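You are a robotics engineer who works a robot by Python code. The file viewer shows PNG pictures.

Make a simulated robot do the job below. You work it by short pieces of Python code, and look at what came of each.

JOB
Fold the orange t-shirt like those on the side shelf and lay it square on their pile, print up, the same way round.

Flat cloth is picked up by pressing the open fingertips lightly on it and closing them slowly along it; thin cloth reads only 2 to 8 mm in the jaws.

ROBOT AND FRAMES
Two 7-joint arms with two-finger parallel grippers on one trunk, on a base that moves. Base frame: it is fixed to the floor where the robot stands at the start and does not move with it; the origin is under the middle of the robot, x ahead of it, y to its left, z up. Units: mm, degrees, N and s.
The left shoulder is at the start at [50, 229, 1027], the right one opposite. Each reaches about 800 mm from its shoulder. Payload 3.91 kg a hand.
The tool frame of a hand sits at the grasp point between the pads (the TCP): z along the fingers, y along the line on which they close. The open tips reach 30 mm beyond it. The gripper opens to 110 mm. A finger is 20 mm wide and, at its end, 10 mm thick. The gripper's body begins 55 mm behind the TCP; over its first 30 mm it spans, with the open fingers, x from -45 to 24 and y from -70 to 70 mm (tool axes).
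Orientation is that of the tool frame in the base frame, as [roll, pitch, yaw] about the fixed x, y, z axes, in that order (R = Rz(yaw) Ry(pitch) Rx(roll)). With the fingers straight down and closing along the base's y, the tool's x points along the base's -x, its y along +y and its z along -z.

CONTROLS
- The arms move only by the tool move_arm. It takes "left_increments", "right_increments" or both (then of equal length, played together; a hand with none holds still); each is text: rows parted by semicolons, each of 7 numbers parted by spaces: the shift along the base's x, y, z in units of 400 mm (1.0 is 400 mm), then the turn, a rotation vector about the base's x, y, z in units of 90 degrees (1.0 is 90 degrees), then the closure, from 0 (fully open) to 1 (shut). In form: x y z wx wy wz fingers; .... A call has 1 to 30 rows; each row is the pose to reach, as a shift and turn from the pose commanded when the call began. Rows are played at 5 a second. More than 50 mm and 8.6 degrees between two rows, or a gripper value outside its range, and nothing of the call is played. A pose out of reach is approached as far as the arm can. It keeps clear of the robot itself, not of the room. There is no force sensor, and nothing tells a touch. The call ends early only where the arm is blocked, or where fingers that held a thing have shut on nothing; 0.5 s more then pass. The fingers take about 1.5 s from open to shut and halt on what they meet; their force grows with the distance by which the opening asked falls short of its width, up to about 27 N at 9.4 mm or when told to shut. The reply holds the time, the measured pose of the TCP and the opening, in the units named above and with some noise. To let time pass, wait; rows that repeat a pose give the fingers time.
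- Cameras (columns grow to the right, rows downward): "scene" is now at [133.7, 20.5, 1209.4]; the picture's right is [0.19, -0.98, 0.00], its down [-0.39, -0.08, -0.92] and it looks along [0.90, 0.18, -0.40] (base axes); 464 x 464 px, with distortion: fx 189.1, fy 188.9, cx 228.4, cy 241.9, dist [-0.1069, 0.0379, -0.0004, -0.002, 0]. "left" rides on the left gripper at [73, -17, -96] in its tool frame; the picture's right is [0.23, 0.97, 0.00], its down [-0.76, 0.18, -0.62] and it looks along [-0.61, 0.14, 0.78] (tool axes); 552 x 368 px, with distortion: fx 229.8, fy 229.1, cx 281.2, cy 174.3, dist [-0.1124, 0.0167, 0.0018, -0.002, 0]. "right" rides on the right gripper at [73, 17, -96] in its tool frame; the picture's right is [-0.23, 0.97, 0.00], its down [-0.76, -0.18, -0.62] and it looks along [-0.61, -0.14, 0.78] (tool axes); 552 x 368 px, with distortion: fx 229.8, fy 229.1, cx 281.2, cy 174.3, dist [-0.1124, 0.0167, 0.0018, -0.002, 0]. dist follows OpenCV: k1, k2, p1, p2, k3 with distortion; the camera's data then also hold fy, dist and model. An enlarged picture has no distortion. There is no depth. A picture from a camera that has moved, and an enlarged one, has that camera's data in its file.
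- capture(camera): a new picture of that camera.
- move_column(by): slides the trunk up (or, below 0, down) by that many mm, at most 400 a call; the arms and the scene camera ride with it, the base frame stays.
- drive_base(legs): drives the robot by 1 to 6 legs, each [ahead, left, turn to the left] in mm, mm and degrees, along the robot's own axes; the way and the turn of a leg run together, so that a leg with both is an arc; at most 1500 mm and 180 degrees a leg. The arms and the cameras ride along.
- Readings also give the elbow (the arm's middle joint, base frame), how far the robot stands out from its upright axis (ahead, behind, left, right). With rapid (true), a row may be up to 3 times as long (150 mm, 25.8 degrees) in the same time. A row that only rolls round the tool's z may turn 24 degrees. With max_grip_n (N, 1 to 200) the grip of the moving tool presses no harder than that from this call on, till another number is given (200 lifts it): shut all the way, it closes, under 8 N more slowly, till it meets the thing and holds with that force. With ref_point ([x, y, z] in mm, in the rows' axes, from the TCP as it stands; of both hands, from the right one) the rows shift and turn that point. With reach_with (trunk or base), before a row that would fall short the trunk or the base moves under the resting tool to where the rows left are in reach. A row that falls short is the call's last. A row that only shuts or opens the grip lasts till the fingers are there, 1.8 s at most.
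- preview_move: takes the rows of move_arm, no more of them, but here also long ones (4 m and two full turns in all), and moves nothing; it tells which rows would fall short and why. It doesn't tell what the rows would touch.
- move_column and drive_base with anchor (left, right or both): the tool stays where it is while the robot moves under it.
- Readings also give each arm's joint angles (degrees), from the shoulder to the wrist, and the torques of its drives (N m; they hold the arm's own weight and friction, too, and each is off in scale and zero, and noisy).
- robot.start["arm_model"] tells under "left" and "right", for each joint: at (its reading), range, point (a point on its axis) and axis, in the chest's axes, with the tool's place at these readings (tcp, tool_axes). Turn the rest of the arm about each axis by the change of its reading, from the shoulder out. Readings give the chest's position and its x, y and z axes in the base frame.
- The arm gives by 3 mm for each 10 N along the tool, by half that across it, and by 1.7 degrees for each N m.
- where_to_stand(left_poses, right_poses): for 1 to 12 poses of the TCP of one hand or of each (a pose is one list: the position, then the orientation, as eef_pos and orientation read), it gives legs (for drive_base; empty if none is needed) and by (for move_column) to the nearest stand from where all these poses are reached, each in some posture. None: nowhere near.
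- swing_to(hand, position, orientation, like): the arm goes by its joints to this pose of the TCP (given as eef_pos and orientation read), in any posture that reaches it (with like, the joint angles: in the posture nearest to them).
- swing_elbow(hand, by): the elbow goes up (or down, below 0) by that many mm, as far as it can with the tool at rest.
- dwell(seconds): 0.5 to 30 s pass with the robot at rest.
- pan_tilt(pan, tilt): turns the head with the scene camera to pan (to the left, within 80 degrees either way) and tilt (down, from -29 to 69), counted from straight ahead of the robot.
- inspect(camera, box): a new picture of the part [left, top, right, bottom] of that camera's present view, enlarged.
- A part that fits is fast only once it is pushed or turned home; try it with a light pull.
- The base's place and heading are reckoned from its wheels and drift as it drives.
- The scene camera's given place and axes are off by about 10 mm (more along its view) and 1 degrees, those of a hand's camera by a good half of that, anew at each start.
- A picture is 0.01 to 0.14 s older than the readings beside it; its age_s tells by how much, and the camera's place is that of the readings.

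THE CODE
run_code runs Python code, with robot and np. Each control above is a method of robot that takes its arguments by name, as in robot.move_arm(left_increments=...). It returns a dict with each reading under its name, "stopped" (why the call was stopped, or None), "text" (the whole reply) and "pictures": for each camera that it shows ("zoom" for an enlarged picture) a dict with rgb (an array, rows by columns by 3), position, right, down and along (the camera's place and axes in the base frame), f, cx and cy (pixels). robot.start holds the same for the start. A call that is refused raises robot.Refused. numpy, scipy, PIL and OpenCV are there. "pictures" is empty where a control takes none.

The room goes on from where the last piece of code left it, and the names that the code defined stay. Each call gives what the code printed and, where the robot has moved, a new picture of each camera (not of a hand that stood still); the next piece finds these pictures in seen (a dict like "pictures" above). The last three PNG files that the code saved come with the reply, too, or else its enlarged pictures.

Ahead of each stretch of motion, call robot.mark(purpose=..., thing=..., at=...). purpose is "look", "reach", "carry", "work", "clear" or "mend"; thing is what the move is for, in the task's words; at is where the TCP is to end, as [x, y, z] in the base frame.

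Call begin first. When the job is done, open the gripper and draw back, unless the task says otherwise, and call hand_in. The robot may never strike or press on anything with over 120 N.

Request:
begin()

```text
The code runs in /workdir/runs/start0.
t: 0.0
left_eef_pos: [307.3, 173.7, 1141.1]
left_orientation: [-179.9, -0.5, -179.8]
left_grip_width: 110.0
left_joint angles: [156.7, 41.1, -111.9, 105.1, 143.1, -102.8, 60.4]
left_joint torques: [6.38, -2.57, 4.1, -4.16, 0.0, -0.04, -0.06]
left_elbow: [154.1, 419.0, 1249.9]
right_eef_pos: [406.4, -82.2, 1110.0]
right_orientation: [-180.0, 0.3, -179.6]
right_grip_width: 110.0
right_joint angles: [138.2, 23.0, -105.2, 86.6, -46.9, 98.3, -119.6]
right_joint torques: [10.49, 0.16, 4.44, -3.73, 0.13, -0.05, 0.07]
right_elbow: [249.1, -332.1, 1241.9]
trunk travel left (down, up): [-247.0, 256.0]
robot x, y, heading: [-1.5, 0.0, 0.1]
stands out: [450.0, 300.0, 490.0, 400.0]
chest position: [0.0, -0.1, 1027.3]
chest axes: [[1.0, 0.0, 0.0], [0.0, 1.0, 0.0], [0.0, 0.0, 1.0]]
head pan, tilt: [11.1, 23.6]
at 0 s; pictures: scene, right, left
```

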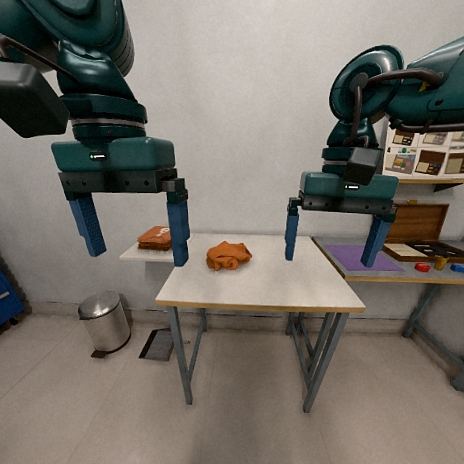

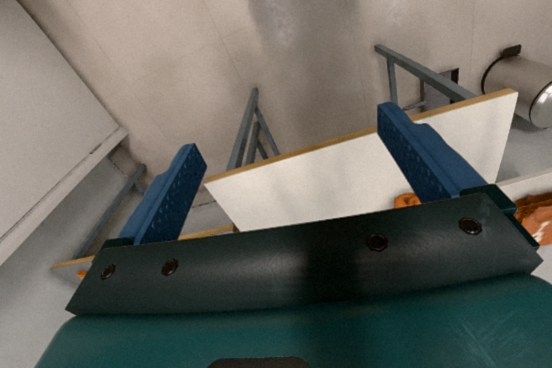

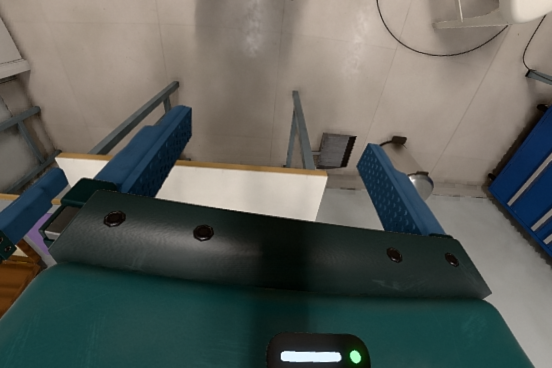

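```python
print(robot.start.keys())
for k,v in robot.start.items():
    if k not in('pictures','text'): print(k,v)
p=robot.start['pictures']['scene']
print({k:v for k,v in p.items() if k!='rgb'})
r=robot.inspect(camera='scene',box=[110,205,200,295])
r2=robot.inspect(camera='scene',box=[190,215,270,295])
r3=robot.inspect(camera='scene',box=[110,160,380,430])
print({k:v for k,v in r['pictures']['zoom'].items() if k!='rgb'},r['pictures']['zoom']['rgb'].shape)
```

```text
dict_keys(['stopped', 'text', 't', 'left_eef_pos', 'left_orientation', 'left_grip_width', 'left_joint angles', 'left_joint torques', 'left_elbow', 'right_eef_pos', 'right_orientation', 'right_grip_width', 'right_joint angles', 'right_joint torques', 'right_elbow', 'trunk travel left (down, up)', 'robot x, y, heading', 'stands out', 'chest position', 'chest axes', 'head pan, tilt', 'pictures', 'arm_model'])
stopped None
t 0.0
left_eef_pos [307.3, 173.7, 1141.1]
left_orientation [-179.9, -0.5, -179.8]
left_grip_width 110.0
left_joint angles [156.7, 41.1, -111.9, 105.1, 143.1, -102.8, 60.4]
left_joint torques [6.38, -2.57, 4.1, -4.16, 0.0, -0.04, -0.06]
left_elbow [154.1, 419.0, 1249.9]
right_eef_pos [406.4, -82.2, 1110.0]
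right_orientation [-180.0, 0.3, -179.6]
right_grip_width 110.0
right_joint angles [138.2, 23.0, -105.2, 86.6, -46.9, 98.3, -119.6]
right_joint torques [10.49, 0.16, 4.44, -3.73, 0.13, -0.05, 0.07]
right_elbow [249.1, -332.1, 1241.9]
trunk travel left (down, up) [-247.0, 256.0]
robot x, y, heading [-1.5, 0.0, 0.1]
stands out [450.0, 300.0, 490.0, 400.0]
chest position [0.0, -0.1, 1027.3]
chest axes [[1.0, 0.0, 0.0], [0.0, 1.0, 0.0], [0.0, 0.0, 1.0]]
head pan, tilt [11.1, 23.6]
arm_model {'left': {'at': [156.7, 41.08, -111.9, 105.06, 143.12, -102.75, 60.44], 'range': [[-66.0, 170.0], [-23.0, 147.0], [-147.0, 147.0], [2.0, 144.0], [-164.0, 164.0], [-115.0, 115.0], [-172.0, 172.0]], 'point': [[50.0, 164.6, 0.0], [50.0, 229.0, 0.0], [77.7, 290.1, 64.4], [154.1, 418.7, 222.9], [209.6, 346.6, 259.3], [308.7, 174.0, 303.9], [308.3, 173.9, 248.9]], 'axis': [[0.0, -1.0, 0.0], [-0.9185, 0.0, 0.3955], [-0.2981, -0.6572, -0.6923], [0.7553, 0.2811, -0.5921], [-0.4862, 0.8461, -0.2185], [-0.8679, -0.4966, 0.008], [0.0081, 0.002, 1.0]], 'slides': [False, False, False, False, False, False, False], 'tcp': [307.2, 173.6, 113.9], 'tool_axes': [[-1.0, -0.0038, 0.0081], [-0.0038, 1.0, -0.002], [-0.0081, -0.002, -1.0]]}, 'right': {'at': [138.2, 22.98, -105.17, 86.56, -46.9, 98.34, -119.61], 'range': [[-66.0, 170.0], [-23.0, 147.0], [-147.0, 147.0], [2.0, 144.0], [-164.0, 164.0], [-115.0, 115.0], [-172.0, 172.0]], 'point': [[50.0, -164.6, 0.0], [50.0, -229.0, 0.0], [107.1, -265.3, 63.8], [249.1, -332.3, 214.9], [307.1, -258.2, 242.6], [405.5, -82.1, 272.7], [405.8, -82.0, 217.7]], 'axis': [[0.0, -1.0, 0.0], [0.7455, 0.0, -0.6665], [0.6136, -0.3904, 0.6863], [-0.6515, 0.2409, 0.7194], [0.4822, 0.8635, 0.1476], [-0.8728, 0.4881, -0.0041], [0.0048, 0.0003, -1.0]], 'slides': [False, False, False, False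, False, False, False], 'tcp': [406.4, -82.0, 82.7], 'tool_axes': [[-1.0, -0.007, -0.0048], [-0.007, 1.0, 0.0003], [0.0048, 0.0003, -1.0]]}}
{'position': array([ 133.7,   20.5, 1209.4]), 'right': array([ 0.1928, -0.9812,  0.    ]), 'down': array([-0.3926, -0.0771, -0.9165]), 'along': array([ 0.8993,  0.1767, -0.4001]), 'f': 189.1, 'cx': 228.4, 'cy': 241.9, 'fy': 188.9, 'dist': array([-0.1069,  0.0379, -0.0004, -0.002 ,  0.    ]), 'model': 'radial', 'age_s': 0.053}
{'position': array([ 133.7,   20.5, 1209.4]), 'right': array([ 0.1928, -0.9812,  0.    ]), 'down': array([-0.3926, -0.0771, -0.9165]), 'along': array([ 0.8993,  0.1767, -0.4001]), 'f': 923.9, 'cx': 603.0, 'cy': 190.1, 'age_s': 0.053} (464, 464, 3)
at 0 s; pictures: 002_zoom.png, 003_zoom.png, 004_zoom.png
```

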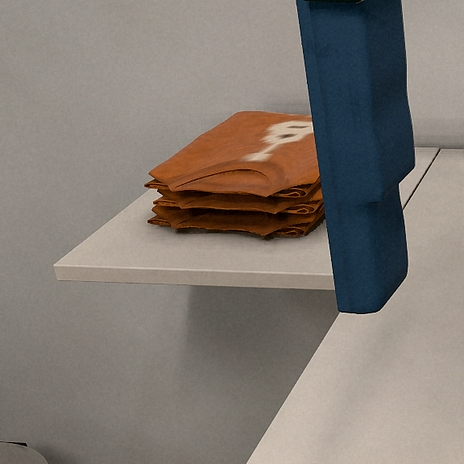

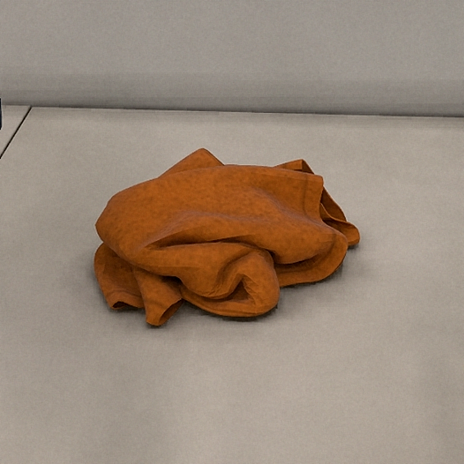

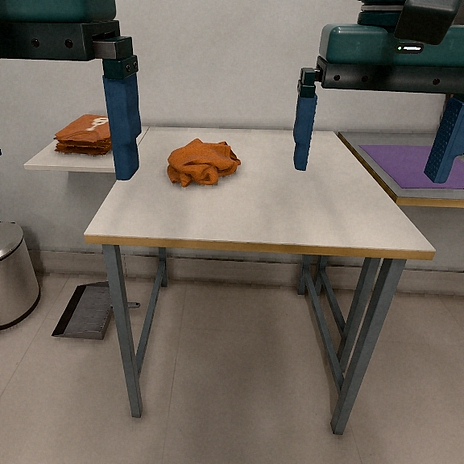

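```python
import cv2, os
from PIL import Image, ImageDraw
from scipy.spatial.transform import Rotation as Rot
np.set_printoptions(precision=1,suppress=True)
def KD(p):
    K=np.array([[p['f'],0,p['cx']],[0,p.get('fy',p['f']),p['cy']],[0,0,1.]])
    d=np.array(p['dist'],float) if 'dist' in p and p['dist'] is not None else np.zeros(5)
    return K,d
def ray(p,u,v):
    K,d=KD(p)
    x,y=cv2.undistortPointsIter(np.array([[[u,v]]],float),K,d,None,None,(3,100,1e-9))[0,0]
    r=x*np.array(p['right'])+y*np.array(p['down'])+np.array(p['along'])
    return np.array(p['position'],float),r/np.linalg.norm(r)
def onz(p,u,v,z):
    o,r=ray(p,u,v); return o+r*(z-o[2])/r[2]
def proj(p,P):
    P=np.atleast_2d(np.array(P,float))-p['position']
    R=np.array([p['right'],p['down'],p['along']])
    K,d=KD(p)
    return cv2.projectPoints(P@R.T,np.zeros(3),np.zeros(3),K,d)[0][:,0]
def tri(*obs):
    A=np.zeros((3,3));b=np.zeros(3)
    rs=[ray(*o) for o in obs]
    for o,r in rs:
        M=np.eye(3)-np.outer(r,r);A+=M;b+=M@o
    X=np.linalg.solve(A,b)
    return X,[round(float(np.linalg.norm(np.cross(X-o,r))),1) for o,r in rs]
S0=robot.start['pictures']
z3=r3['pictures']['zoom']; z1=r['pictures']['zoom']; z2=r2['pictures']['zoom']
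print('feet',onz(z3,137,416,0),onz(z3,338,433,0))
print('corner FL',tri((z3,84,235),(S0['right'],517,91),(S0['left'],327,172)))
print('corner FR',tri((z3,436,251),(S0['right'],204,182),(S0['left'],56,155)))
for h in (700,720,740,760):
    print(h,[onz(z3,*q,h) for q in [(84,235),(436,251),(334,131),(149,127),(24,165),(204,175)]])
print(os.listdir('.'))
```

```text
feet [618.5 332.5  -0. ] [ 698.9 -297.7    0. ]
corner FL (array([527.7, 331.1, 822.6]), [6.6, 7.6, 6.5])
corner FR (array([ 625.2, -313.2,  811.2]), [2.4, 0.4, 2.2])
700 [array([650.9, 419.2, 700. ]), array([ 758.1, -402.8,  700. ]), array([1496.7, -321.2,  700. ]), array([1382.4,  522.9,  700. ]), array([939.5, 826.8, 700. ]), array([994. , 184.8, 700. ])]
720 [array([630.6, 403.6, 720. ]), array([ 733.6, -386.2,  720. ]), array([1443.2, -307.8,  720. ]), array([1333.4,  503.2,  720. ]), array([907.9, 795.2, 720. ]), array([960.2, 178.3, 720. ])]
740 [array([610.3, 387.9, 740. ]), array([ 709.1, -369.6,  740. ]), array([1389.7, -294.3,  740. ]), array([1284.3,  483.4,  740. ]), array([876.2, 763.5, 740. ]), array([926.4, 171.9, 740. ])]
760 [array([590. , 372.3, 760. ]), array([ 684.6, -353. ,  760. ]), array([1336.1, -280.9,  760. ]), array([1235.3,  463.7,  760. ]), array([844.6, 731.9, 760. ]), array([892.7, 165.4, 760. ])]
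['now.json', '.link', '.new', '.mark', '.shown', 'printed.txt', 'pics']
at 0 s; pictures: none, as the robot has not moved
```

```python
h=816
print([onz(z3,*q,h) for q in [(84,235),(436,251),(334,131),(149,127),(24,165),(204,175)]])
print('shelf',[onz(z1,*q,h) for q in [(54,265),(333,276),(438,149),(403,208)]])
print('pile bottom',[onz(z1,*q,h) for q in [(148,222),(176,232),(266,239),(303,237),(325,220)]])
for hh in (850,860,870):print('pile top',hh,[onz(z1,*q,hh) for q in [(149,173),(170,189),(268,196),(238,112),(311,116)]])
print('shirt',[onz(z2,*q,h) for q in [(95,270),(155,326),(250,320),(358,245)]])
ra=robot.inspect(camera='scene',box=[130,215,180,265])
print(os.listdir('pics'))
```

```text
[array([533.2, 328.4, 816. ]), array([ 615.9, -306.4,  816. ]), array([1186.3, -243.4,  816. ]), array([1098. ,  408.5,  816. ]), array([756. , 643.2, 816. ]), array([798.1, 147.4, 816. ])]
shelf [array([758.1, 645.3, 816. ]), array([787.4, 390.4, 816. ]), array([1099.7,  409.6,  816. ]), array([933.9, 385.4, 816. ])]
pile bottom [array([854.3, 619.4, 816. ]), array([839.5, 578.7, 816. ]), array([842.4, 485.7, 816. ]), array([853.1, 453.3, 816. ]), array([892.2, 450.2, 816. ])]
pile top 850 [array([895.2, 639.9, 850. ]), array([862.8, 593.9, 850. ]), array([865.8, 491.5, 850. ]), array([1087.6,  656.4,  850. ]), array([1090.9,  563. ,  850. ])]
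pile top 860 [array([874. , 622.6, 860. ]), array([842.5, 578. , 860. ]), array([845.4, 478.4, 860. ]), array([1061.1,  638.7,  860. ]), array([1064.3,  547.9,  860. ])]
pile top 870 [array([852.9, 605.4, 870. ]), array([822.2, 562. , 870. ]), array([825. , 465.3, 870. ]), array([1034.5,  621. ,  870. ]), array([1037.7,  532.8,  870. ])]
shirt [array([794.4, 244.9, 816. ]), array([729.9, 183.2, 816. ]), array([749.5, 122.2, 816. ]), array([870. ,  59.3, 816. ])]
['001_scene.png', '001_right.png', '004_zoom.png', '000_scene.png', '003_zoom.json', '005_zoom.png', '000_left.json', '001_right.json', '000_left.png', '002_zoom.json', '000_scene.json', '000_right.png', '001_left.png', '001_left.json', '004_zoom.json', '003_zoom.png', '002_zoom.png', '005_zoom.json', '001_scene.json', '000_right.json']
at 0 s; pictures: 005_zoom.png
```

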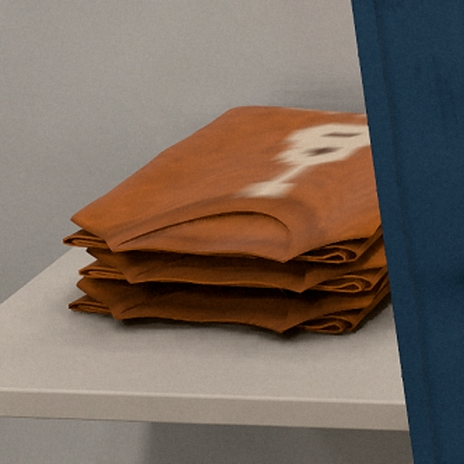

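```python
robot.mark(purpose='look',thing='orange t-shirt',at=[307,174,1141])
r=robot.pan_tilt(pan=0,tilt=50)
print(r['text'])
```

```text
t: 1.3
left_eef_pos: [307.3, 173.7, 1141.1]
left_orientation: [-179.9, -0.5, -179.8]
left_grip_width: 110.0
left_joint angles: [156.7, 41.1, -111.9, 105.1, 143.1, -102.8, 60.4]
left_joint torques: [6.31, -2.44, 4.12, -4.11, 0.01, -0.03, -0.07]
left_elbow: [154.1, 419.0, 1249.9]
right_eef_pos: [406.4, -82.2, 1110.0]
right_orientation: [-180.0, 0.3, -179.6]
right_grip_width: 110.0
right_joint angles: [138.2, 23.0, -105.2, 86.6, -46.9, 98.3, -119.6]
right_joint torques: [10.41, -0.02, 4.35, -4.09, 0.13, -0.03, 0.09]
right_elbow: [249.1, -332.1, 1241.9]
trunk travel left (down, up): [-247.0, 256.0]
robot x, y, heading: [-1.5, 0.0, 0.1]
stands out: [450.0, 300.0, 490.0, 400.0]
chest position: [0.0, -0.1, 1027.3]
chest axes: [[1.0, 0.0, 0.0], [0.0, 1.0, 0.0], [0.0, 0.0, 1.0]]
head pan, tilt: [0.1, 50.0]
at 1 s; pictures: scene
```

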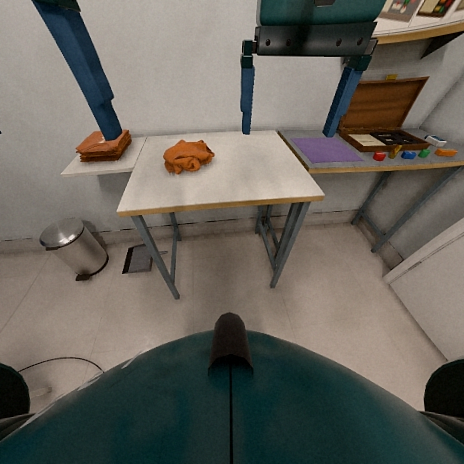

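```python
r=robot.inspect(camera='scene',box=[105,100,345,340]); z4=r['pictures']['zoom']
print(z4['position'])
r=robot.inspect(camera='scene',box=[60,110,145,195]); z5=r['pictures']['zoom']
```

```text
[ 116.1    0.1 1164.2]
at 1 s; pictures: 008_zoom.png, 009_zoom.png
```

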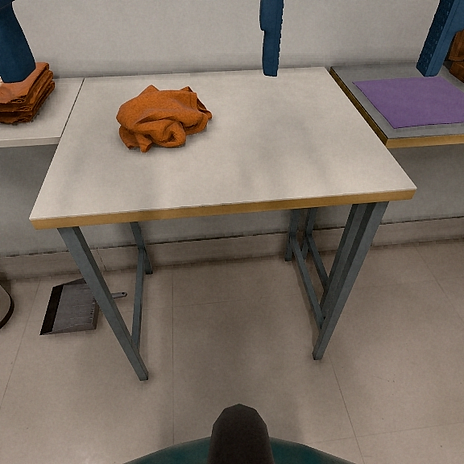

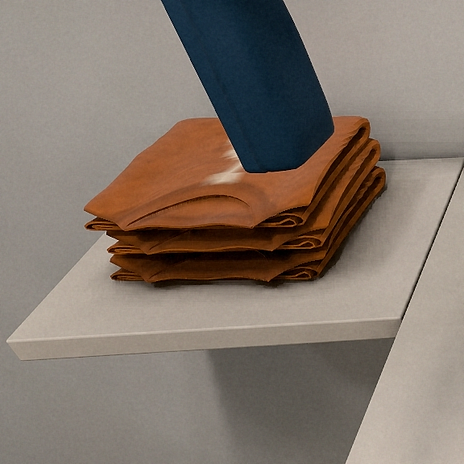

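```python
for h in (810,816,822):print(h,[onz(z4,*q,h) for q in [(29,219),(417,188),(325,67),(84,78)]])
print(onz(z4,143,379,0),onz(z4,318,359,0))
robot.mark(purpose='reach',thing='orange t-shirt',at=[560,185,1141])
r=robot.drive_base(legs=[[270,-46,7.4]])
print(r['text'])
```

```text
810 [array([530.1, 330.1, 810. ]), array([ 612.8, -312.2,  810. ]), array([1180.4, -246.1,  810. ]), array([1100.4,  409.2,  810. ])]
816 [array([523. , 324.6, 816. ]), array([ 604.4, -306.9,  816. ]), array([1162.3, -241.9,  816. ]), array([1083.7,  402.3,  816. ])]
822 [array([516., 319., 822.]), array([ 596. , -301.6,  822. ]), array([1144.3, -237.7,  822. ]), array([1067. ,  395.3,  822. ])]
[611.6 335.9  -0. ] [ 689.7 -299.7    0. ]
t: 3.5
left_eef_pos: [560.2, 182.9, 1140.8]
left_orientation: [-179.9, -0.5, -172.2]
left_grip_width: 110.0
left_joint angles: [156.7, 41.1, -111.9, 105.1, 143.1, -102.7, 60.4]
left_joint torques: [6.44, -2.14, 4.15, -4.1, -0.01, -0.03, -0.06]
left_elbow: [376.0, 406.0, 1250.0]
right_eef_pos: [692.1, -57.1, 1109.6]
right_orientation: [180.0, 0.3, -172.0]
right_grip_width: 110.0
right_joint angles: [138.2, 23.0, -105.2, 86.6, -46.9, 98.3, -119.6]
right_joint torques: [10.57, 0.67, 4.43, -3.8, 0.07, -0.04, 0.04]
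right_elbow: [569.0, -326.2, 1242.1]
trunk travel left (down, up): [-247.0, 256.0]
robot x, y, heading: [280.3, -27.9, 7.5]
stands out: [450.0, 300.0, 490.0, 400.0]
chest position: [278.8, -29.8, 1027.1]
chest axes: [[0.9912, 0.1324, -0.0003], [-0.1324, 0.9912, 0.0], [0.0003, 0.0, 1.0]]
head pan, tilt: [0.1, 50.0]
at 4 s; pictures: scene, right, left
```

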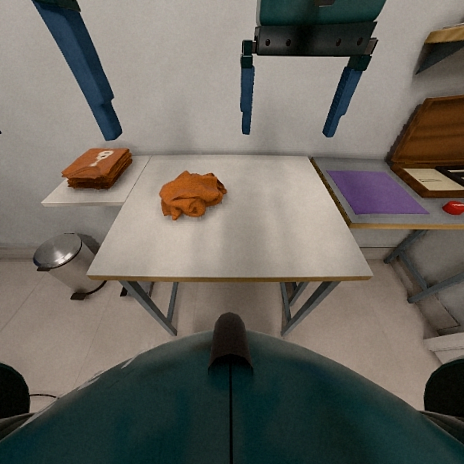

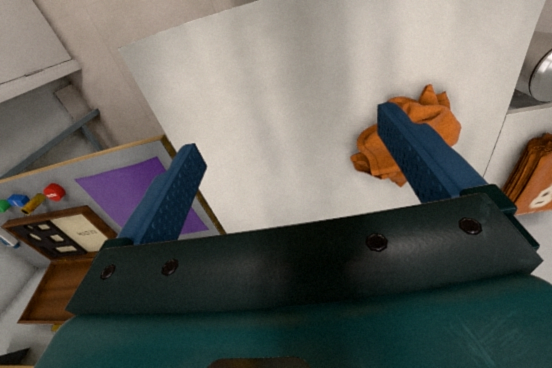

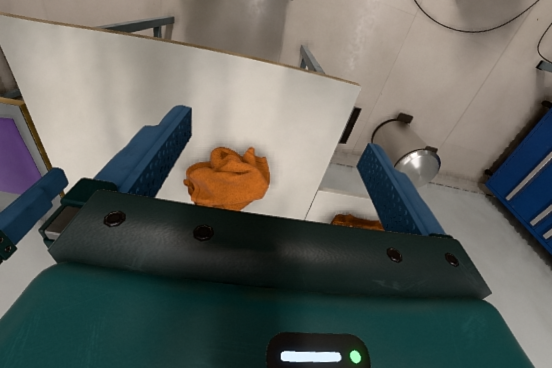

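```python
S1=dict(seen)
def zoom(cam,box):
    return robot.inspect(camera=cam,box=box)['pictures']['zoom']
zp=zoom('scene',[58,130,138,210])
zs=zoom('scene',[153,155,233,235])
zl=zoom('left',[170,135,290,215])
```

```text
at 4 s; pictures: 012_zoom.png, 013_zoom.png, 014_zoom.png
```

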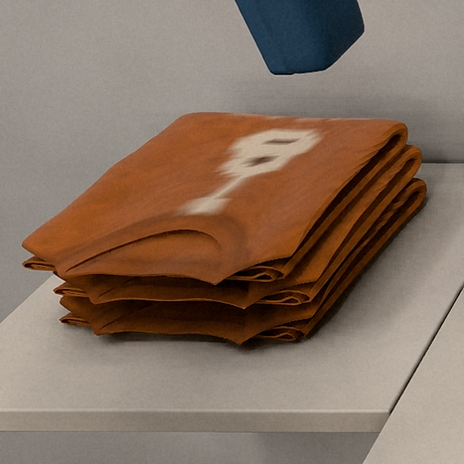

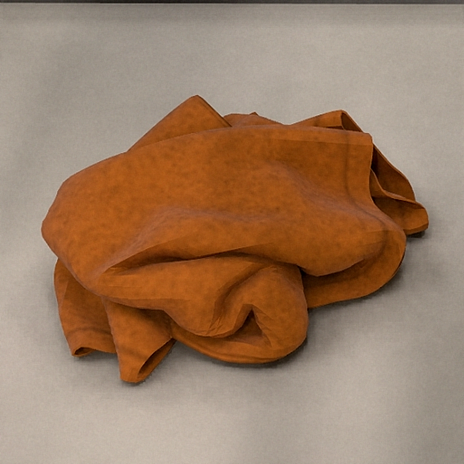

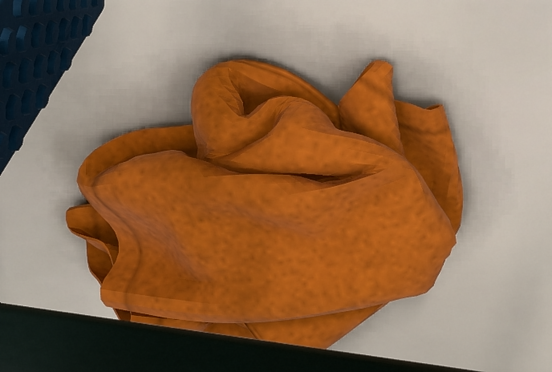

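```python
TH=np.radians(7.5); O=np.array([279.5,-28.5,0.])
RW=Rot.from_euler('z',TH).as_matrix()
def W(P): return (np.array(P,float)-O)@RW
def B(P): return np.array(P,float)@RW.T+O
zt=zoom('scene',[80,130,380,430])
zr=zoom('right',[335,70,485,200])
zp2=zoom('right',[470,110,552,230])
def show(name,*ims):
    h=max(i.shape[0] for i in ims)
    Image.fromarray(np.hstack([np.pad(i,((0,h-i.shape[0]),(0,0),(0,0))) for i in ims]).astype(np.uint8)).save(name+'.png')
X,e=tri((zs,372,135),(zl,102,303)); print(W(X),e)
X,e=tri((zs,128,381),(zl,383,60)); print(W(X),e)
X,e=tri((zs,72,355),(zl,442,105)); print(W(X),e)
X,e=tri((S1['scene'],87,275),(S1['left'],361,85),(z4,29,219)); print('FL',W(X),e)
X,e=tri((S1['scene'],373,276),(S1['right'],117,49),(z4,417,188)); print('FR',W(X),e)
for a,b in [((22,244),(84,208)),((216,284),(254,225)),((54,272),(122,229)),((405,124),(368,120))]:
    X,e=tri((zp,*a),(z5,*b));print('pile',W(X),e)
```

```text
[664.   35.4 839.8] [3.2, 3.2]
[511.3 157.2 790.3] [1.7, 1.7]
[532.3 191.2 788.8] [1.4, 1.4]
FL [326.3 339.2 785.3] [3.6, 2.2, 2.3]
FR [ 326.4 -352.2  785. ] [4.2, 4.6, 0.8]
pile [697.  585.3 847. ] [0.7, 0.7]
pile [657.6 445.2 842.6] [0.7, 0.7]
pile [670.2 551.3 841.5] [0.9, 0.9]
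pile [871.8 403.  847. ] [0.0, 0.0]
at 4 s; pictures: 015_zoom.png, 016_zoom.png, 017_zoom.png
```

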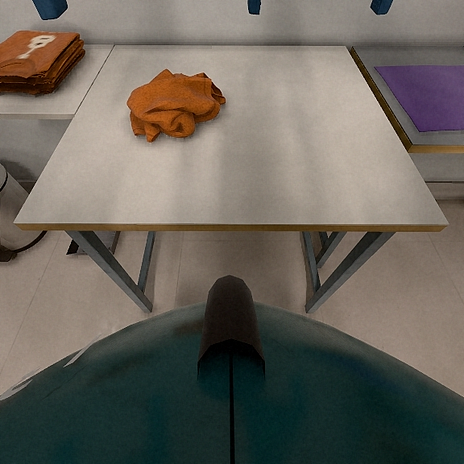

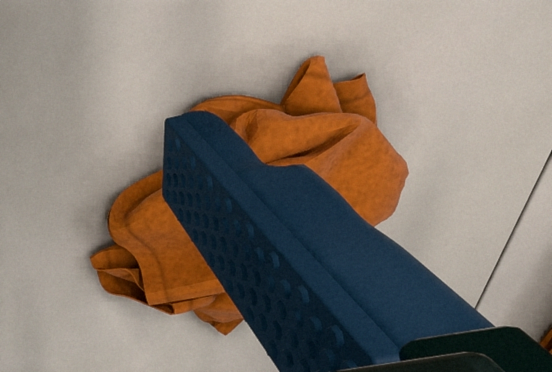

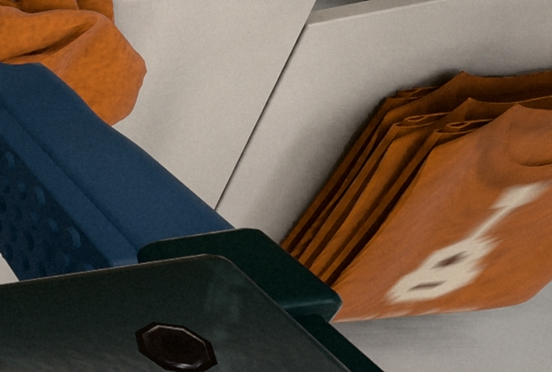

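```python
zA=[zoom('scene',[70,255,110,295]),zoom('scene',[350,255,390,295]),zoom('scene',[290,135,330,175]),zoom('scene',[130,135,170,175])]
zB=[zoom('left',[330,65,390,105]),zoom('left',[295,170,355,210]),zoom('right',[90,30,150,70])]
zC=[zoom('scene',[30,180,70,220]),zoom('scene',[100,185,140,225])]
show('a',*[z['rgb'] for z in zA]);show('b',*[z['rgb'] for z in zB]);show('c',*[z['rgb'] for z in zC])
```

```text
at 4 s; pictures: a.png, b.png, c.png
```

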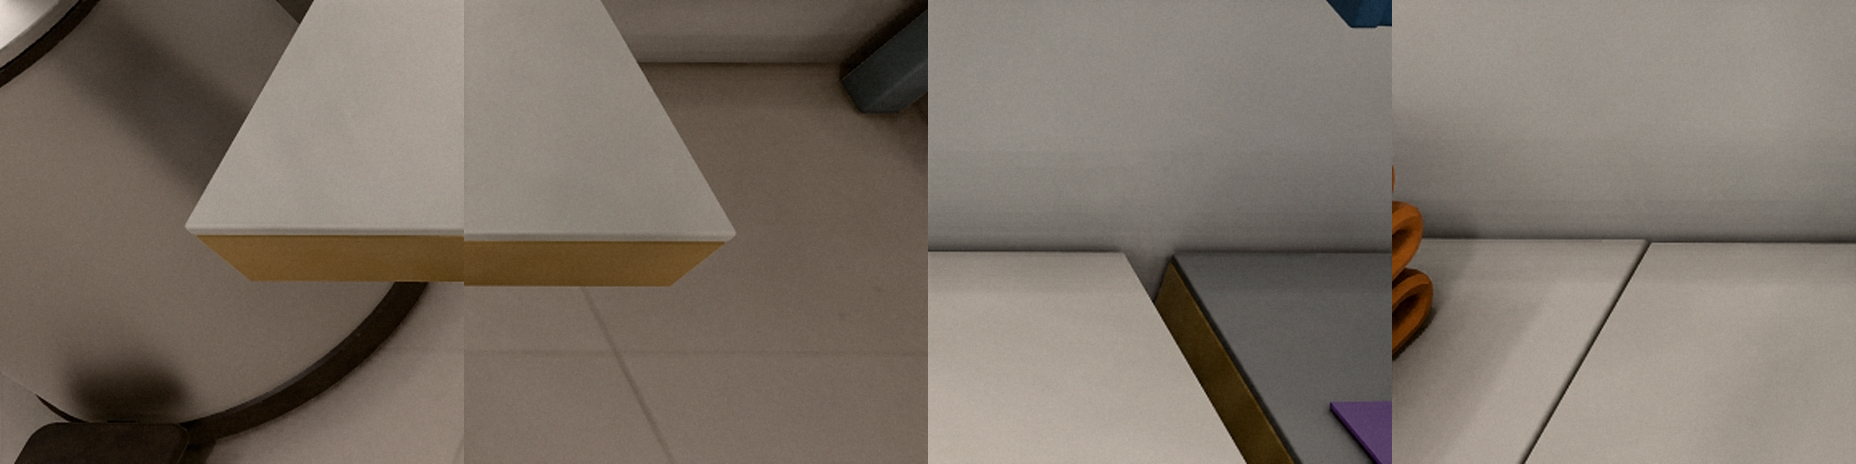

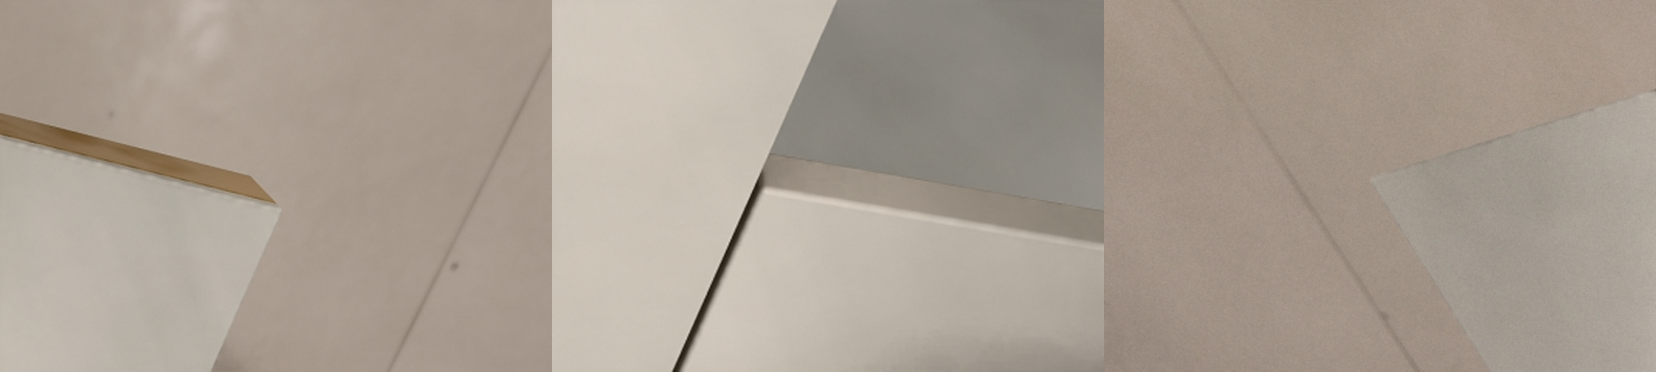

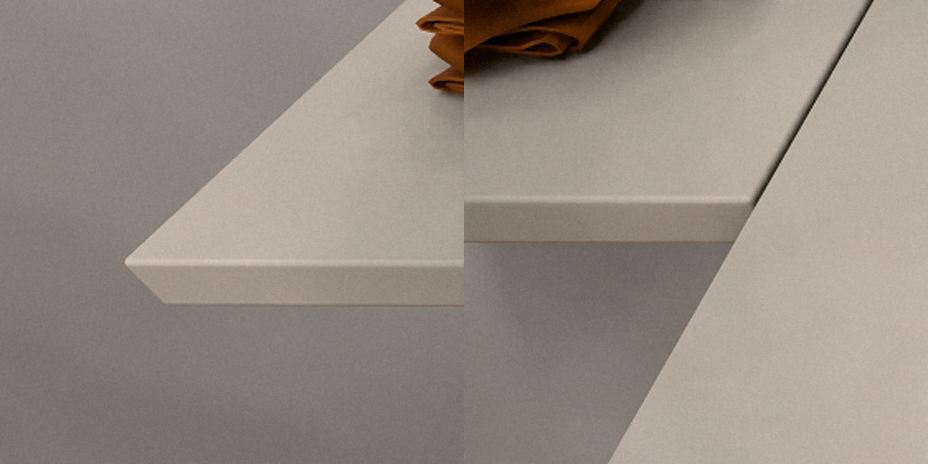

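```python
from scipy.optimize import least_squares
CAL={c:np.zeros(6) for c in('scene','left','right')}
def cor(p,c,x=None):
    x=CAL[c] if x is None else x
    R=np.array([p['right'],p['down'],p['along']]).T
    q=dict(p); q['position']=np.array(p['position'])+R@x[:3]
    R2=R@Rot.from_rotvec(np.radians(x[3:])).as_matrix()
    q['right'],q['down'],q['along']=R2.T
    return q
OBS=[('FL','scene',zA[0],185,228,1),('FR','scene',zA[1],737-464,234,1),('BR','scene',zA[2],1125-928,254,1),('BL','scene',zA[3],1651-1392,243,1),
('FL','left',zB[0],281,209,1),('SR','left',zB[1],765-552,190,1),('FR','right',zB[2],1370-1104,180,1),('SL','scene',zC[0],124,261,1),('SR','scene',zC[1],751-464,199,1),
('FL','scene',z4,29,219,0),('FR','scene',z4,417,188,0),('BR','scene',z4,325,67,0),('BL','scene',z4,84,78,0),
('FL','scene',z3,84,235,0),('FR','scene',z3,436,251,0),('BR','scene',z3,334,131,0),('BL','scene',z3,149,127,0),
('SL','scene',z5,6,341,0),('SR','scene',z5,402,318,0),('SL','scene',z1,54,265,0),
('FL','right',S0['right'],517,91,0),('FL','left',S0['left'],327,172,0),('FR','right',S0['right'],204,182,0),('FR','left',S0['left'],56,155,0),
('SR','right',zp2,309,24,1),
('s1','scene',zs,128,381,1),('s1','left',zl,383,60,1),('s1','right',zr,316,56,1),
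('s2','scene',zs,74,356,1),('s2','left',zl,442,105,1),('s2','right',zr,365,74,1),
('h1','scene',zs,372,135,1),('h1','left',zl,102,303,1),('h1','right',zr,147,304,1)]
def bundle(OBS,flat=('FL','FR','BR','BL','SL','SR'),extra=None):
    names=sorted({o[0] for o in OBS})
    X0=[]
    for n in names:
        ob=[(o[2],o[3],o[4]) for o in OBS if o[0]==n]
        X0.append(onz(*ob[0],790) if n in flat else tri(*ob)[0])
    def res(x,pr=False):
        cal=dict(zip(('scene','left','right'),x[:18].reshape(3,6))); dr=x[18:21]; H=x[21]; X=x[22:].reshape(-1,3)
        out=[]
        for n,c,p,u,v,st in OBS:
            P=X[names.index(n)].copy()
            if st==0: P=Rot.from_euler('z',dr[2],degrees=True).apply(P)+[dr[0],dr[1],0]
            e=(proj(cor(p,c,cal[c]),P)[0]-[u,v])/(p['f']*0.0012+0.5)
            if pr: print(n,c,st,e)
            out+=list(e)
        out+=list(cal['scene']/[6,6,10,.7,.7,.7])+list(cal['left']/[4,4,5,.4,.4,.4])+list(cal['right']/[4,4,5,.4,.4,.4])+list(dr/[4,4,.4])
        out+=[(X[names.index(n)][2]-H)/.7 for n in flat]
        if extra: out+=extra(cal)
        return np.array(out)
    s=least_squares(res,np.r_[np.zeros(21),790,np.ravel(X0)])
    cov=np.linalg.inv(s.jac.T@s.jac)
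    print('H',s.x[21],'+-',cov[21,21]**.5,'cost',s.cost,'drift',s.x[18:21]); print(np.round(s.x[:18].reshape(3,6),2).tolist())
    for n,P in zip(names,s.x[22:].reshape(-1,3)): print(n,W(P))
    return s,res
s,res=bundle(OBS); _=res(s.x,True)
```

```text
H 798.4412739400534 +- 5.1622648366676875 cost 36.025050763322916 drift [-5.4  1.4 -0.2]
[[-3.3, -10.93, -11.31, -0.28, 0.07, -0.08], [2.89, 2.45, -2.14, -0.38, 0.02, 0.31], [-1.28, -0.06, 6.56, -0.73, -0.6, 0.31]]
BL [934.4 346.2 798.4]
BR [ 934.1 -350.8  798.5]
FL [328.5 343.3 798.1]
FR [ 329.6 -349.1  798.4]
SL [605.7 647.3 798.7]
SR [605.5 347.7 798.6]
h1 [656.7  39.7 854.9]
s1 [510.3 160.6 802.4]
s2 [529.7 193.9 802.7]
FL scene 1 [0.3 0.5]
FR scene 1 [-0.5 -0.2]
BR scene 1 [ 0.4 -0.3]
BL scene 1 [-0.7 -0.2]
FL left 1 [-0.1 -0.6]
SR left 1 [-0.8 -0.4]
FR right 1 [ 0.5 -0.5]
SL scene 1 [ 0.3 -0.5]
SR scene 1 [-0.8 -0.4]
FL scene 0 [0.8 0.8]
FR scene 0 [1.  0.9]
BR scene 0 [-0.2  0.2]
BL scene 0 [1.  0.3]
FL scene 0 [-0.5 -0.6]
FR scene 0 [0.9 0.1]
BR scene 0 [-0.9  0.8]
BL scene 0 [ 0.6 -0.2]
SL scene 0 [0.4 0.8]
SR scene 0 [-0.9  0.7]
SL scene 0 [-1.1  0. ]
FL right 0 [ 0.9 -0.6]
FL left 0 [0.3 5.2]
FR right 0 [-0.4  2. ]
FR left 0 [-0.7  1. ]
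SR right 1 [-0.4  0.2]
s1 scene 1 [ 0.8 -0.1]
s1 left 1 [ 0.4 -0. ]
s1 right 1 [ 0.3 -0.1]
s2 scene 1 [-0.6 -0.9]
s2 left 1 [ 0.3 -0.3]
s2 right 1 [-0.7 -0.3]
h1 scene 1 [ 0.1 -0.8]
h1 left 1 [ 0.5 -1.1]
h1 right 1 [-0.1  0.4]
at 4 s; pictures: none, as the robot has not moved
```

```python
for c,x in zip(('scene','left','right'),s.x[:18].reshape(3,6)): CAL[c]=x.copy()
H=798.5
def enh(a,g=0.7):
    a=a.astype(float); l=a[...,0]
    a=(a/255)**g*255
    return np.clip(a*1.1,0,255).astype(np.uint8)
za=zoom('scene',[190,165,232,207]); zb=zoom('right',[345,135,405,190]); zc=zoom('left',[178,160,238,210])
def big(a,k=2): return cv2.resize(a,None,fx=k,fy=k,interpolation=cv2.INTER_CUBIC)
show('a',big(enh(za['rgb'])));show('b',big(enh(zb['rgb'])));show('c',big(enh(zc['rgb'])))
```

```text
at 4 s; pictures: a.png, b.png, c.png
```

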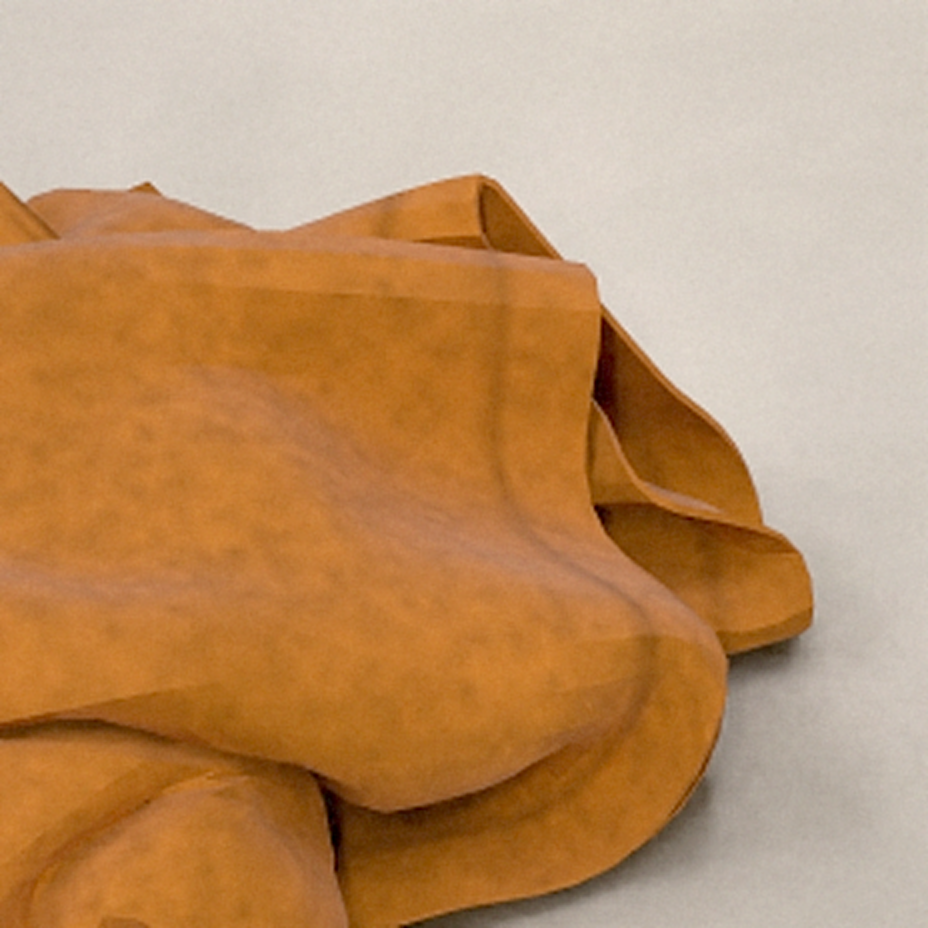

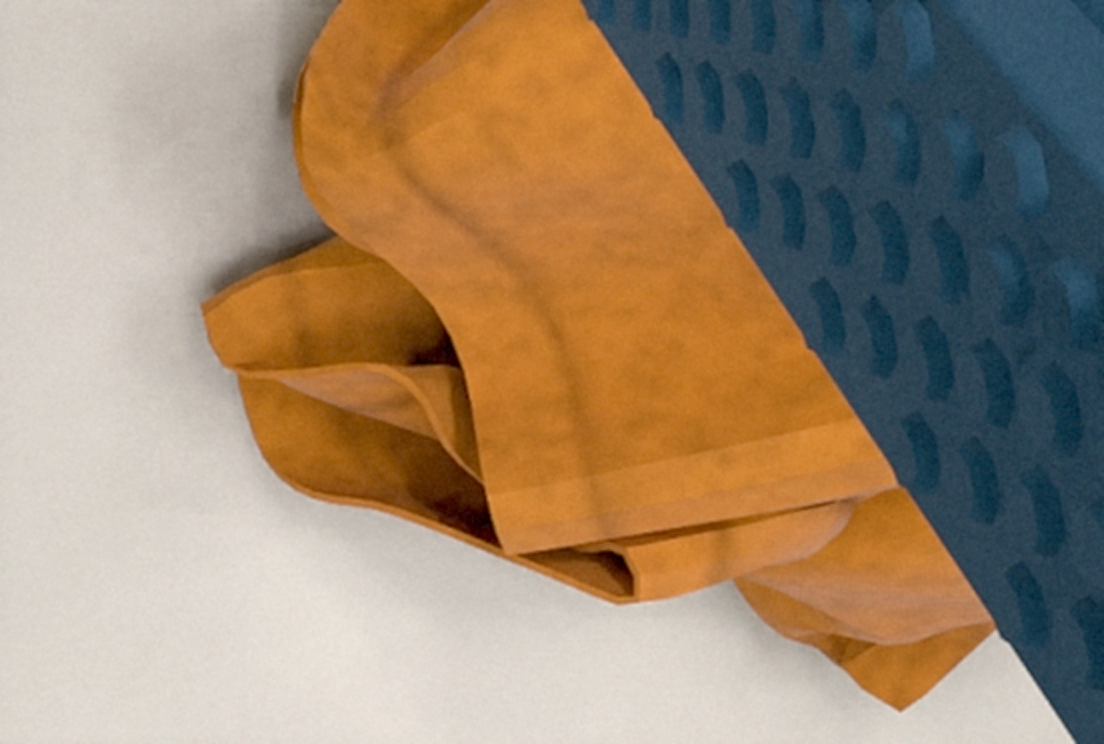

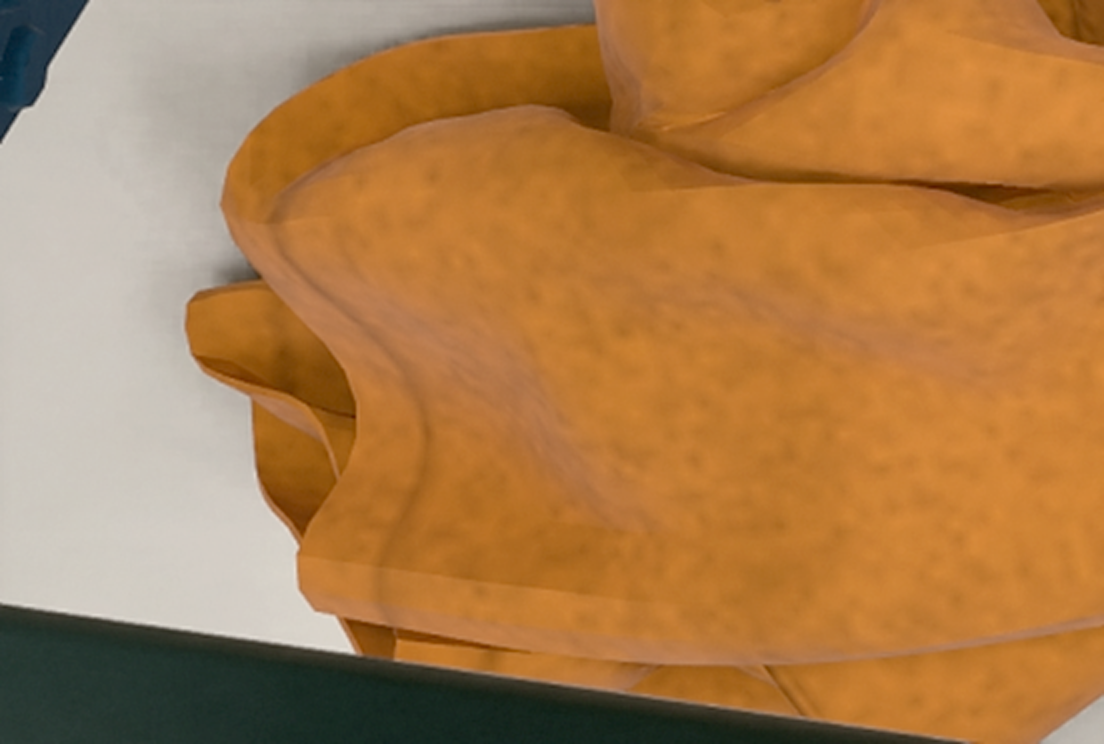

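```python
za=zoom('scene',[157,183,207,228]); zb=zoom('right',[395,78,465,128]); zc=zoom('left',[208,138,278,188])
show('a',big(enh(za['rgb'])));show('b',big(enh(zb['rgb'])));show('c',big(enh(zc['rgb'])))
for u in (150,200,250,300,350,400): print(u,W(onz(S1['left'],u,0,0)))
```

```text
150 [ 322.6 -438.7    0. ]
200 [ 283.2 -207.4    0. ]
250 [238.   14.9   0. ]
300 [185.9 233.1   0. ]
350 [125.7 451.9  -0. ]
400 [ 55.8 676.4   0. ]
at 4 s; pictures: a.png, b.png, c.png
```

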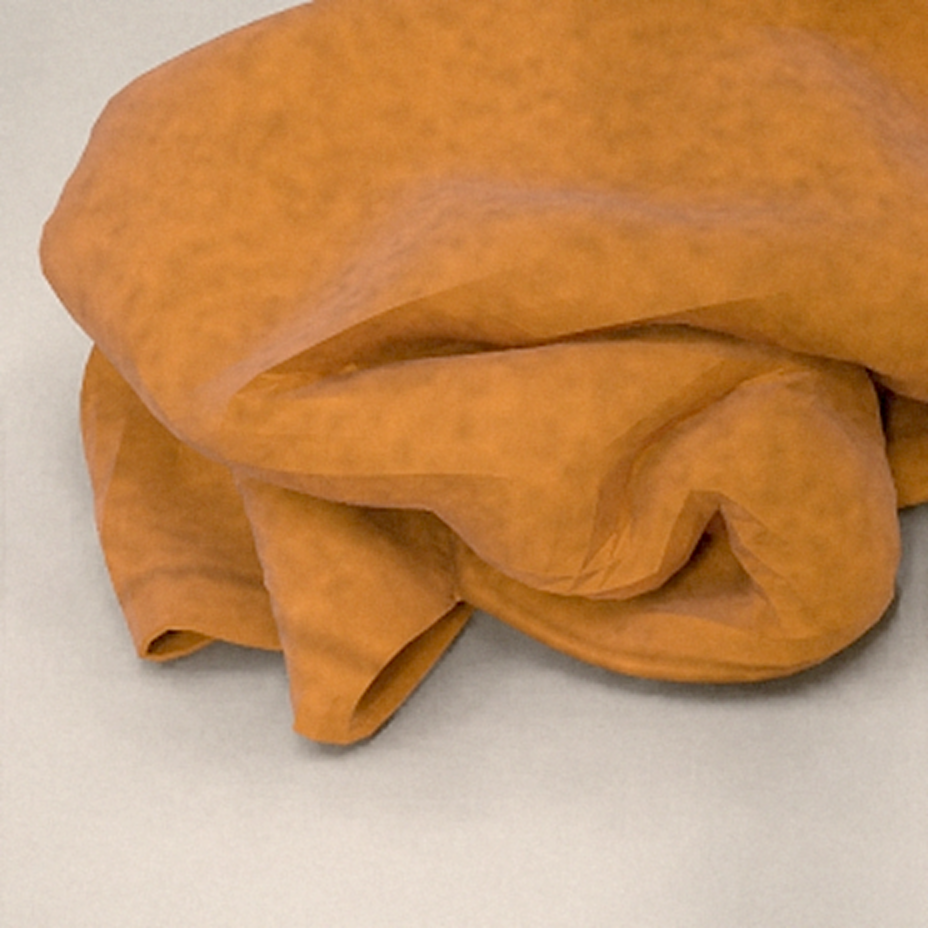

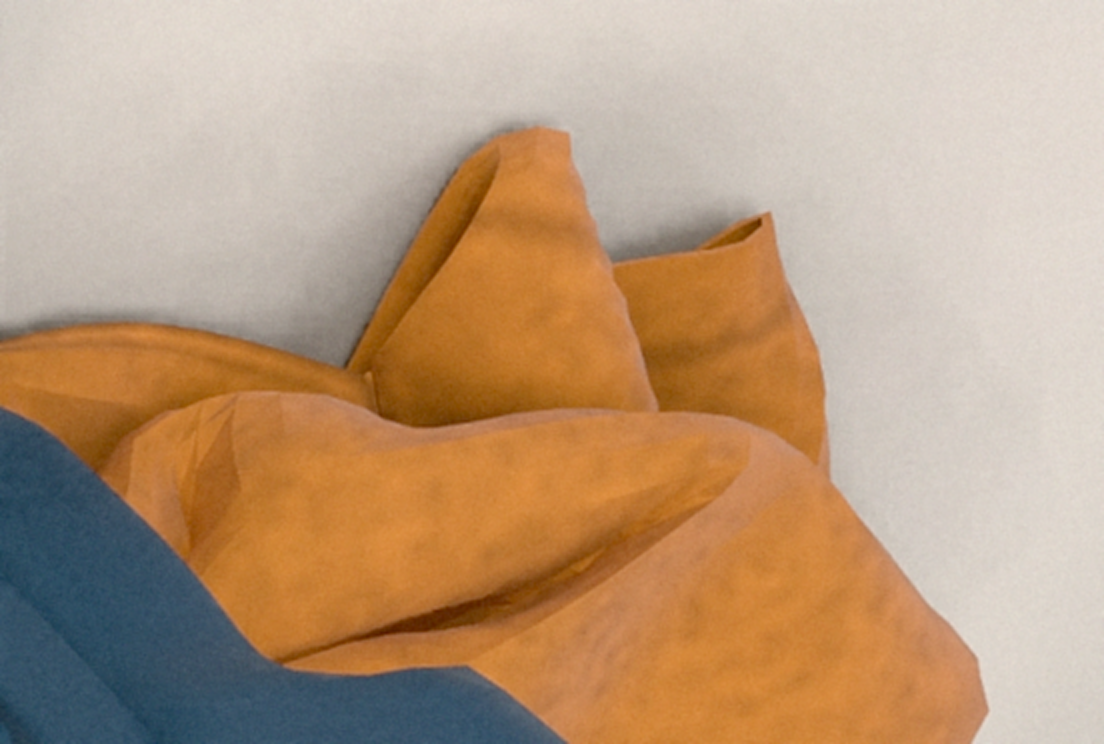

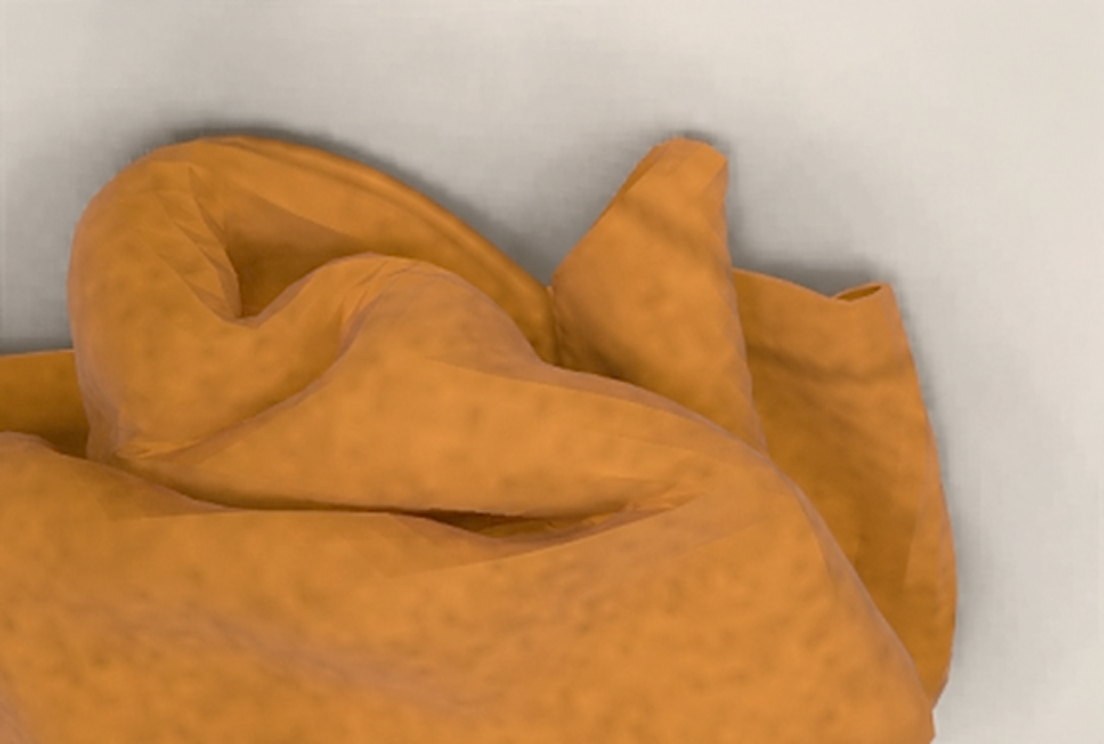

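```python
def T(*obs):
    X,e=tri(*[(cor(p,c),u,v) for c,p,u,v in obs]); return W(X),e
def OZ(c,p,u,v,z=None): return W(onz(cor(p,c),u,v,H+3 if z is None else z))
def PJ(c,p,P): return proj(cor(p,c),B(P))
za=zoom('scene',[190,165,232,207]); zb=zoom('right',[345,135,405,190]); zc=zoom('left',[178,160,238,210])
def h2(*a): return [x/2 for x in a]
print('corner',T(('scene',za,*h2(585,265)),('right',zb,*h2(507,553)),('left',zc,*h2(318,610))))
print('corner2',T(('scene',za,*h2(600,308)),('right',zb,*h2(490,495)),('left',zc,*h2(300,548))))
print('stitch',T(('scene',za,*h2(503,303)),('right',zb,*h2(588,472)),('left',zc,*h2(382,562))))
print('hem bend',T(('scene',za,*h2(724,660)),('right',zb,*h2(305,190)),('left',zc,*h2(222,205))))
print('sleeve far',T(('scene',za,*h2(480,177)),('right',zb,*h2(632,598))))
print('sleeve near',T(('scene',za,*h2(812,620)),('right',zb,*h2(202,306)),('left',zc,*h2(190,298))))
print('sleeve ridge',T(('scene',za,*h2(640,485)),('right',zb,*h2(400,372)),('left',zc,*h2(315,410))))
print('seam left',T(('scene',za,*h2(130,280)),('right',zb,*h2(865,422))))
AM=robot.start['arm_model']
def fk(side,q):
    m=AM[side]; R=np.eye(3); t=np.zeros(3); pts=[];ax=[]
    for i in range(7):
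        a=np.array(m['axis'][i]);a=a/np.linalg.norm(a);p=np.array(m['point'][i])
        pts.append(R@p+t);ax.append(R@a)
        Ri=Rot.from_rotvec(a*np.radians(q[i]-m['at'][i])).as_matrix()
        t=t+R@(p-Ri@p); R=R@Ri
    return R@np.array(m['tcp'])+t, R@np.array(m['tool_axes']).T, np.array(pts), np.array(ax)
def ik(side,P,Rt,q0,chest=(0,0,1027.)):
    m=AM[side]; lo,hi=np.array(m['range']).T; q=np.array(q0,float); P=np.array(P)-chest
    for it in range(60):
        p,R,pts,ax=fk(side,q)
        e=np.r_[P-p,200*Rot.from_matrix(Rt@R.T).as_rotvec()]
        if np.linalg.norm(e)<.3: break
        J=np.vstack([np.cross(ax,p-pts).T,200*ax.T])
        mid=(lo+hi)/2; x=(q-mid)/((hi-lo)/2)
        w=1/(1+20*np.abs(x)**8)
        Jp=(w[:,None]*J.T)@np.linalg.inv((J*w)@J.T+100*np.eye(6))
        dq=np.degrees(Jp@e)+(np.eye(7)-Jp@J)@(-3*x**5)*(it<30)
        dq*=min(1,15/np.abs(dq).max()); q=np.clip(q+dq,lo+2,hi-2)
    return q,np.linalg.norm(e)
def ori(z,x):
    z=np.array(z,float);z/=np.linalg.norm(z);x=np.array(x,float);x-=z*(x@z);x/=np.linalg.norm(x)
    return np.array([x,np.cross(z,x),z]).T
def ikpath(side,q,poses,n=6,chest=(0,0,1027.)):
    p0,R0,_,_=fk(side,q); p0=p0+chest
    for P,Rt in poses:
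        rv=Rot.from_matrix(Rt@R0.T).as_rotvec()
        for s_ in np.linspace(0,1,n+1)[1:]:
            q,e=ik(side,p0+(np.array(P)-p0)*s_,Rot.from_rotvec(rv*s_).as_matrix()@R0,q,chest)
        print(side,np.array(P),q.round(0),round(e,1),'elbow',(fk(side,q)[2][3]+chest).round(0)); p0,R0=np.array(P,float),Rt
    return q
qR=AM['right']['at'];qL=AM['left']['at']
for xs in (-1,1):
    ikpath('right',qR,[([645,40,855],ori([.3,.8,-.5],[xs,0,0])),([480,-150,1250],ori([.7,.3,-.5],[0,-xs,0])),([320,-150,840],ori([.6,0,-.8],[0,-xs,0]))])
```

```text
corner (array([659.3,  41.7, 853.9]), [0.5, 0.6, 1.1])
corner2 (array([646.2,  38.9, 854.4]), [0.1, 0.2, 0.3])
stitch (array([643.4,  52.4, 856.8]), [0.4, 0.7, 0.7])
hem bend (array([604.3,  19.6, 824.7]), [1.5, 1.6, 1.4])
sleeve far (array([660. ,  56.1, 866.6]), [0.4, 0.4])
sleeve near (array([638.5,   7.8, 807.3]), [1.2, 0.7, 1.9])
sleeve ridge (array([641.9,  33.5, 827.6]), [0.5, 0.3, 0.3])
seam left (array([653.3, 102.2, 849.5]), [7.6, 7.6])
right [645  40 855] [  75.   15.  -75.   57.  -69.   42. -148.] 0.3 elbow [ 345. -292.  952.]
right [ 480 -150 1250] [145.  45. -98.  97. -78.  68. -41.] 0.2 elbow [ 186. -435. 1216.]
right [ 320 -150  840] [ 103.   46. -113.  142. -133.   89.   22.] 85.5 elbow [ 275. -439. 1069.]
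right [645  40 855] [ 100.    9. -129.   56. -162.  -31. -170.] 78.8 elbow [ 356. -264. 1066.]
right [ 480 -150 1250] [ 168.   16. -145.   97. -162.  -43.  -85.] 225.9 elbow [ 129. -304. 1318.]
right [ 320 -150  840] [ 116.   41. -125.  142. -132.   81. -150.] 90.0 elbow [ 276. -418. 1126.]
at 4 s; pictures: 033_zoom.png, 034_zoom.png, 035_zoom.png
```

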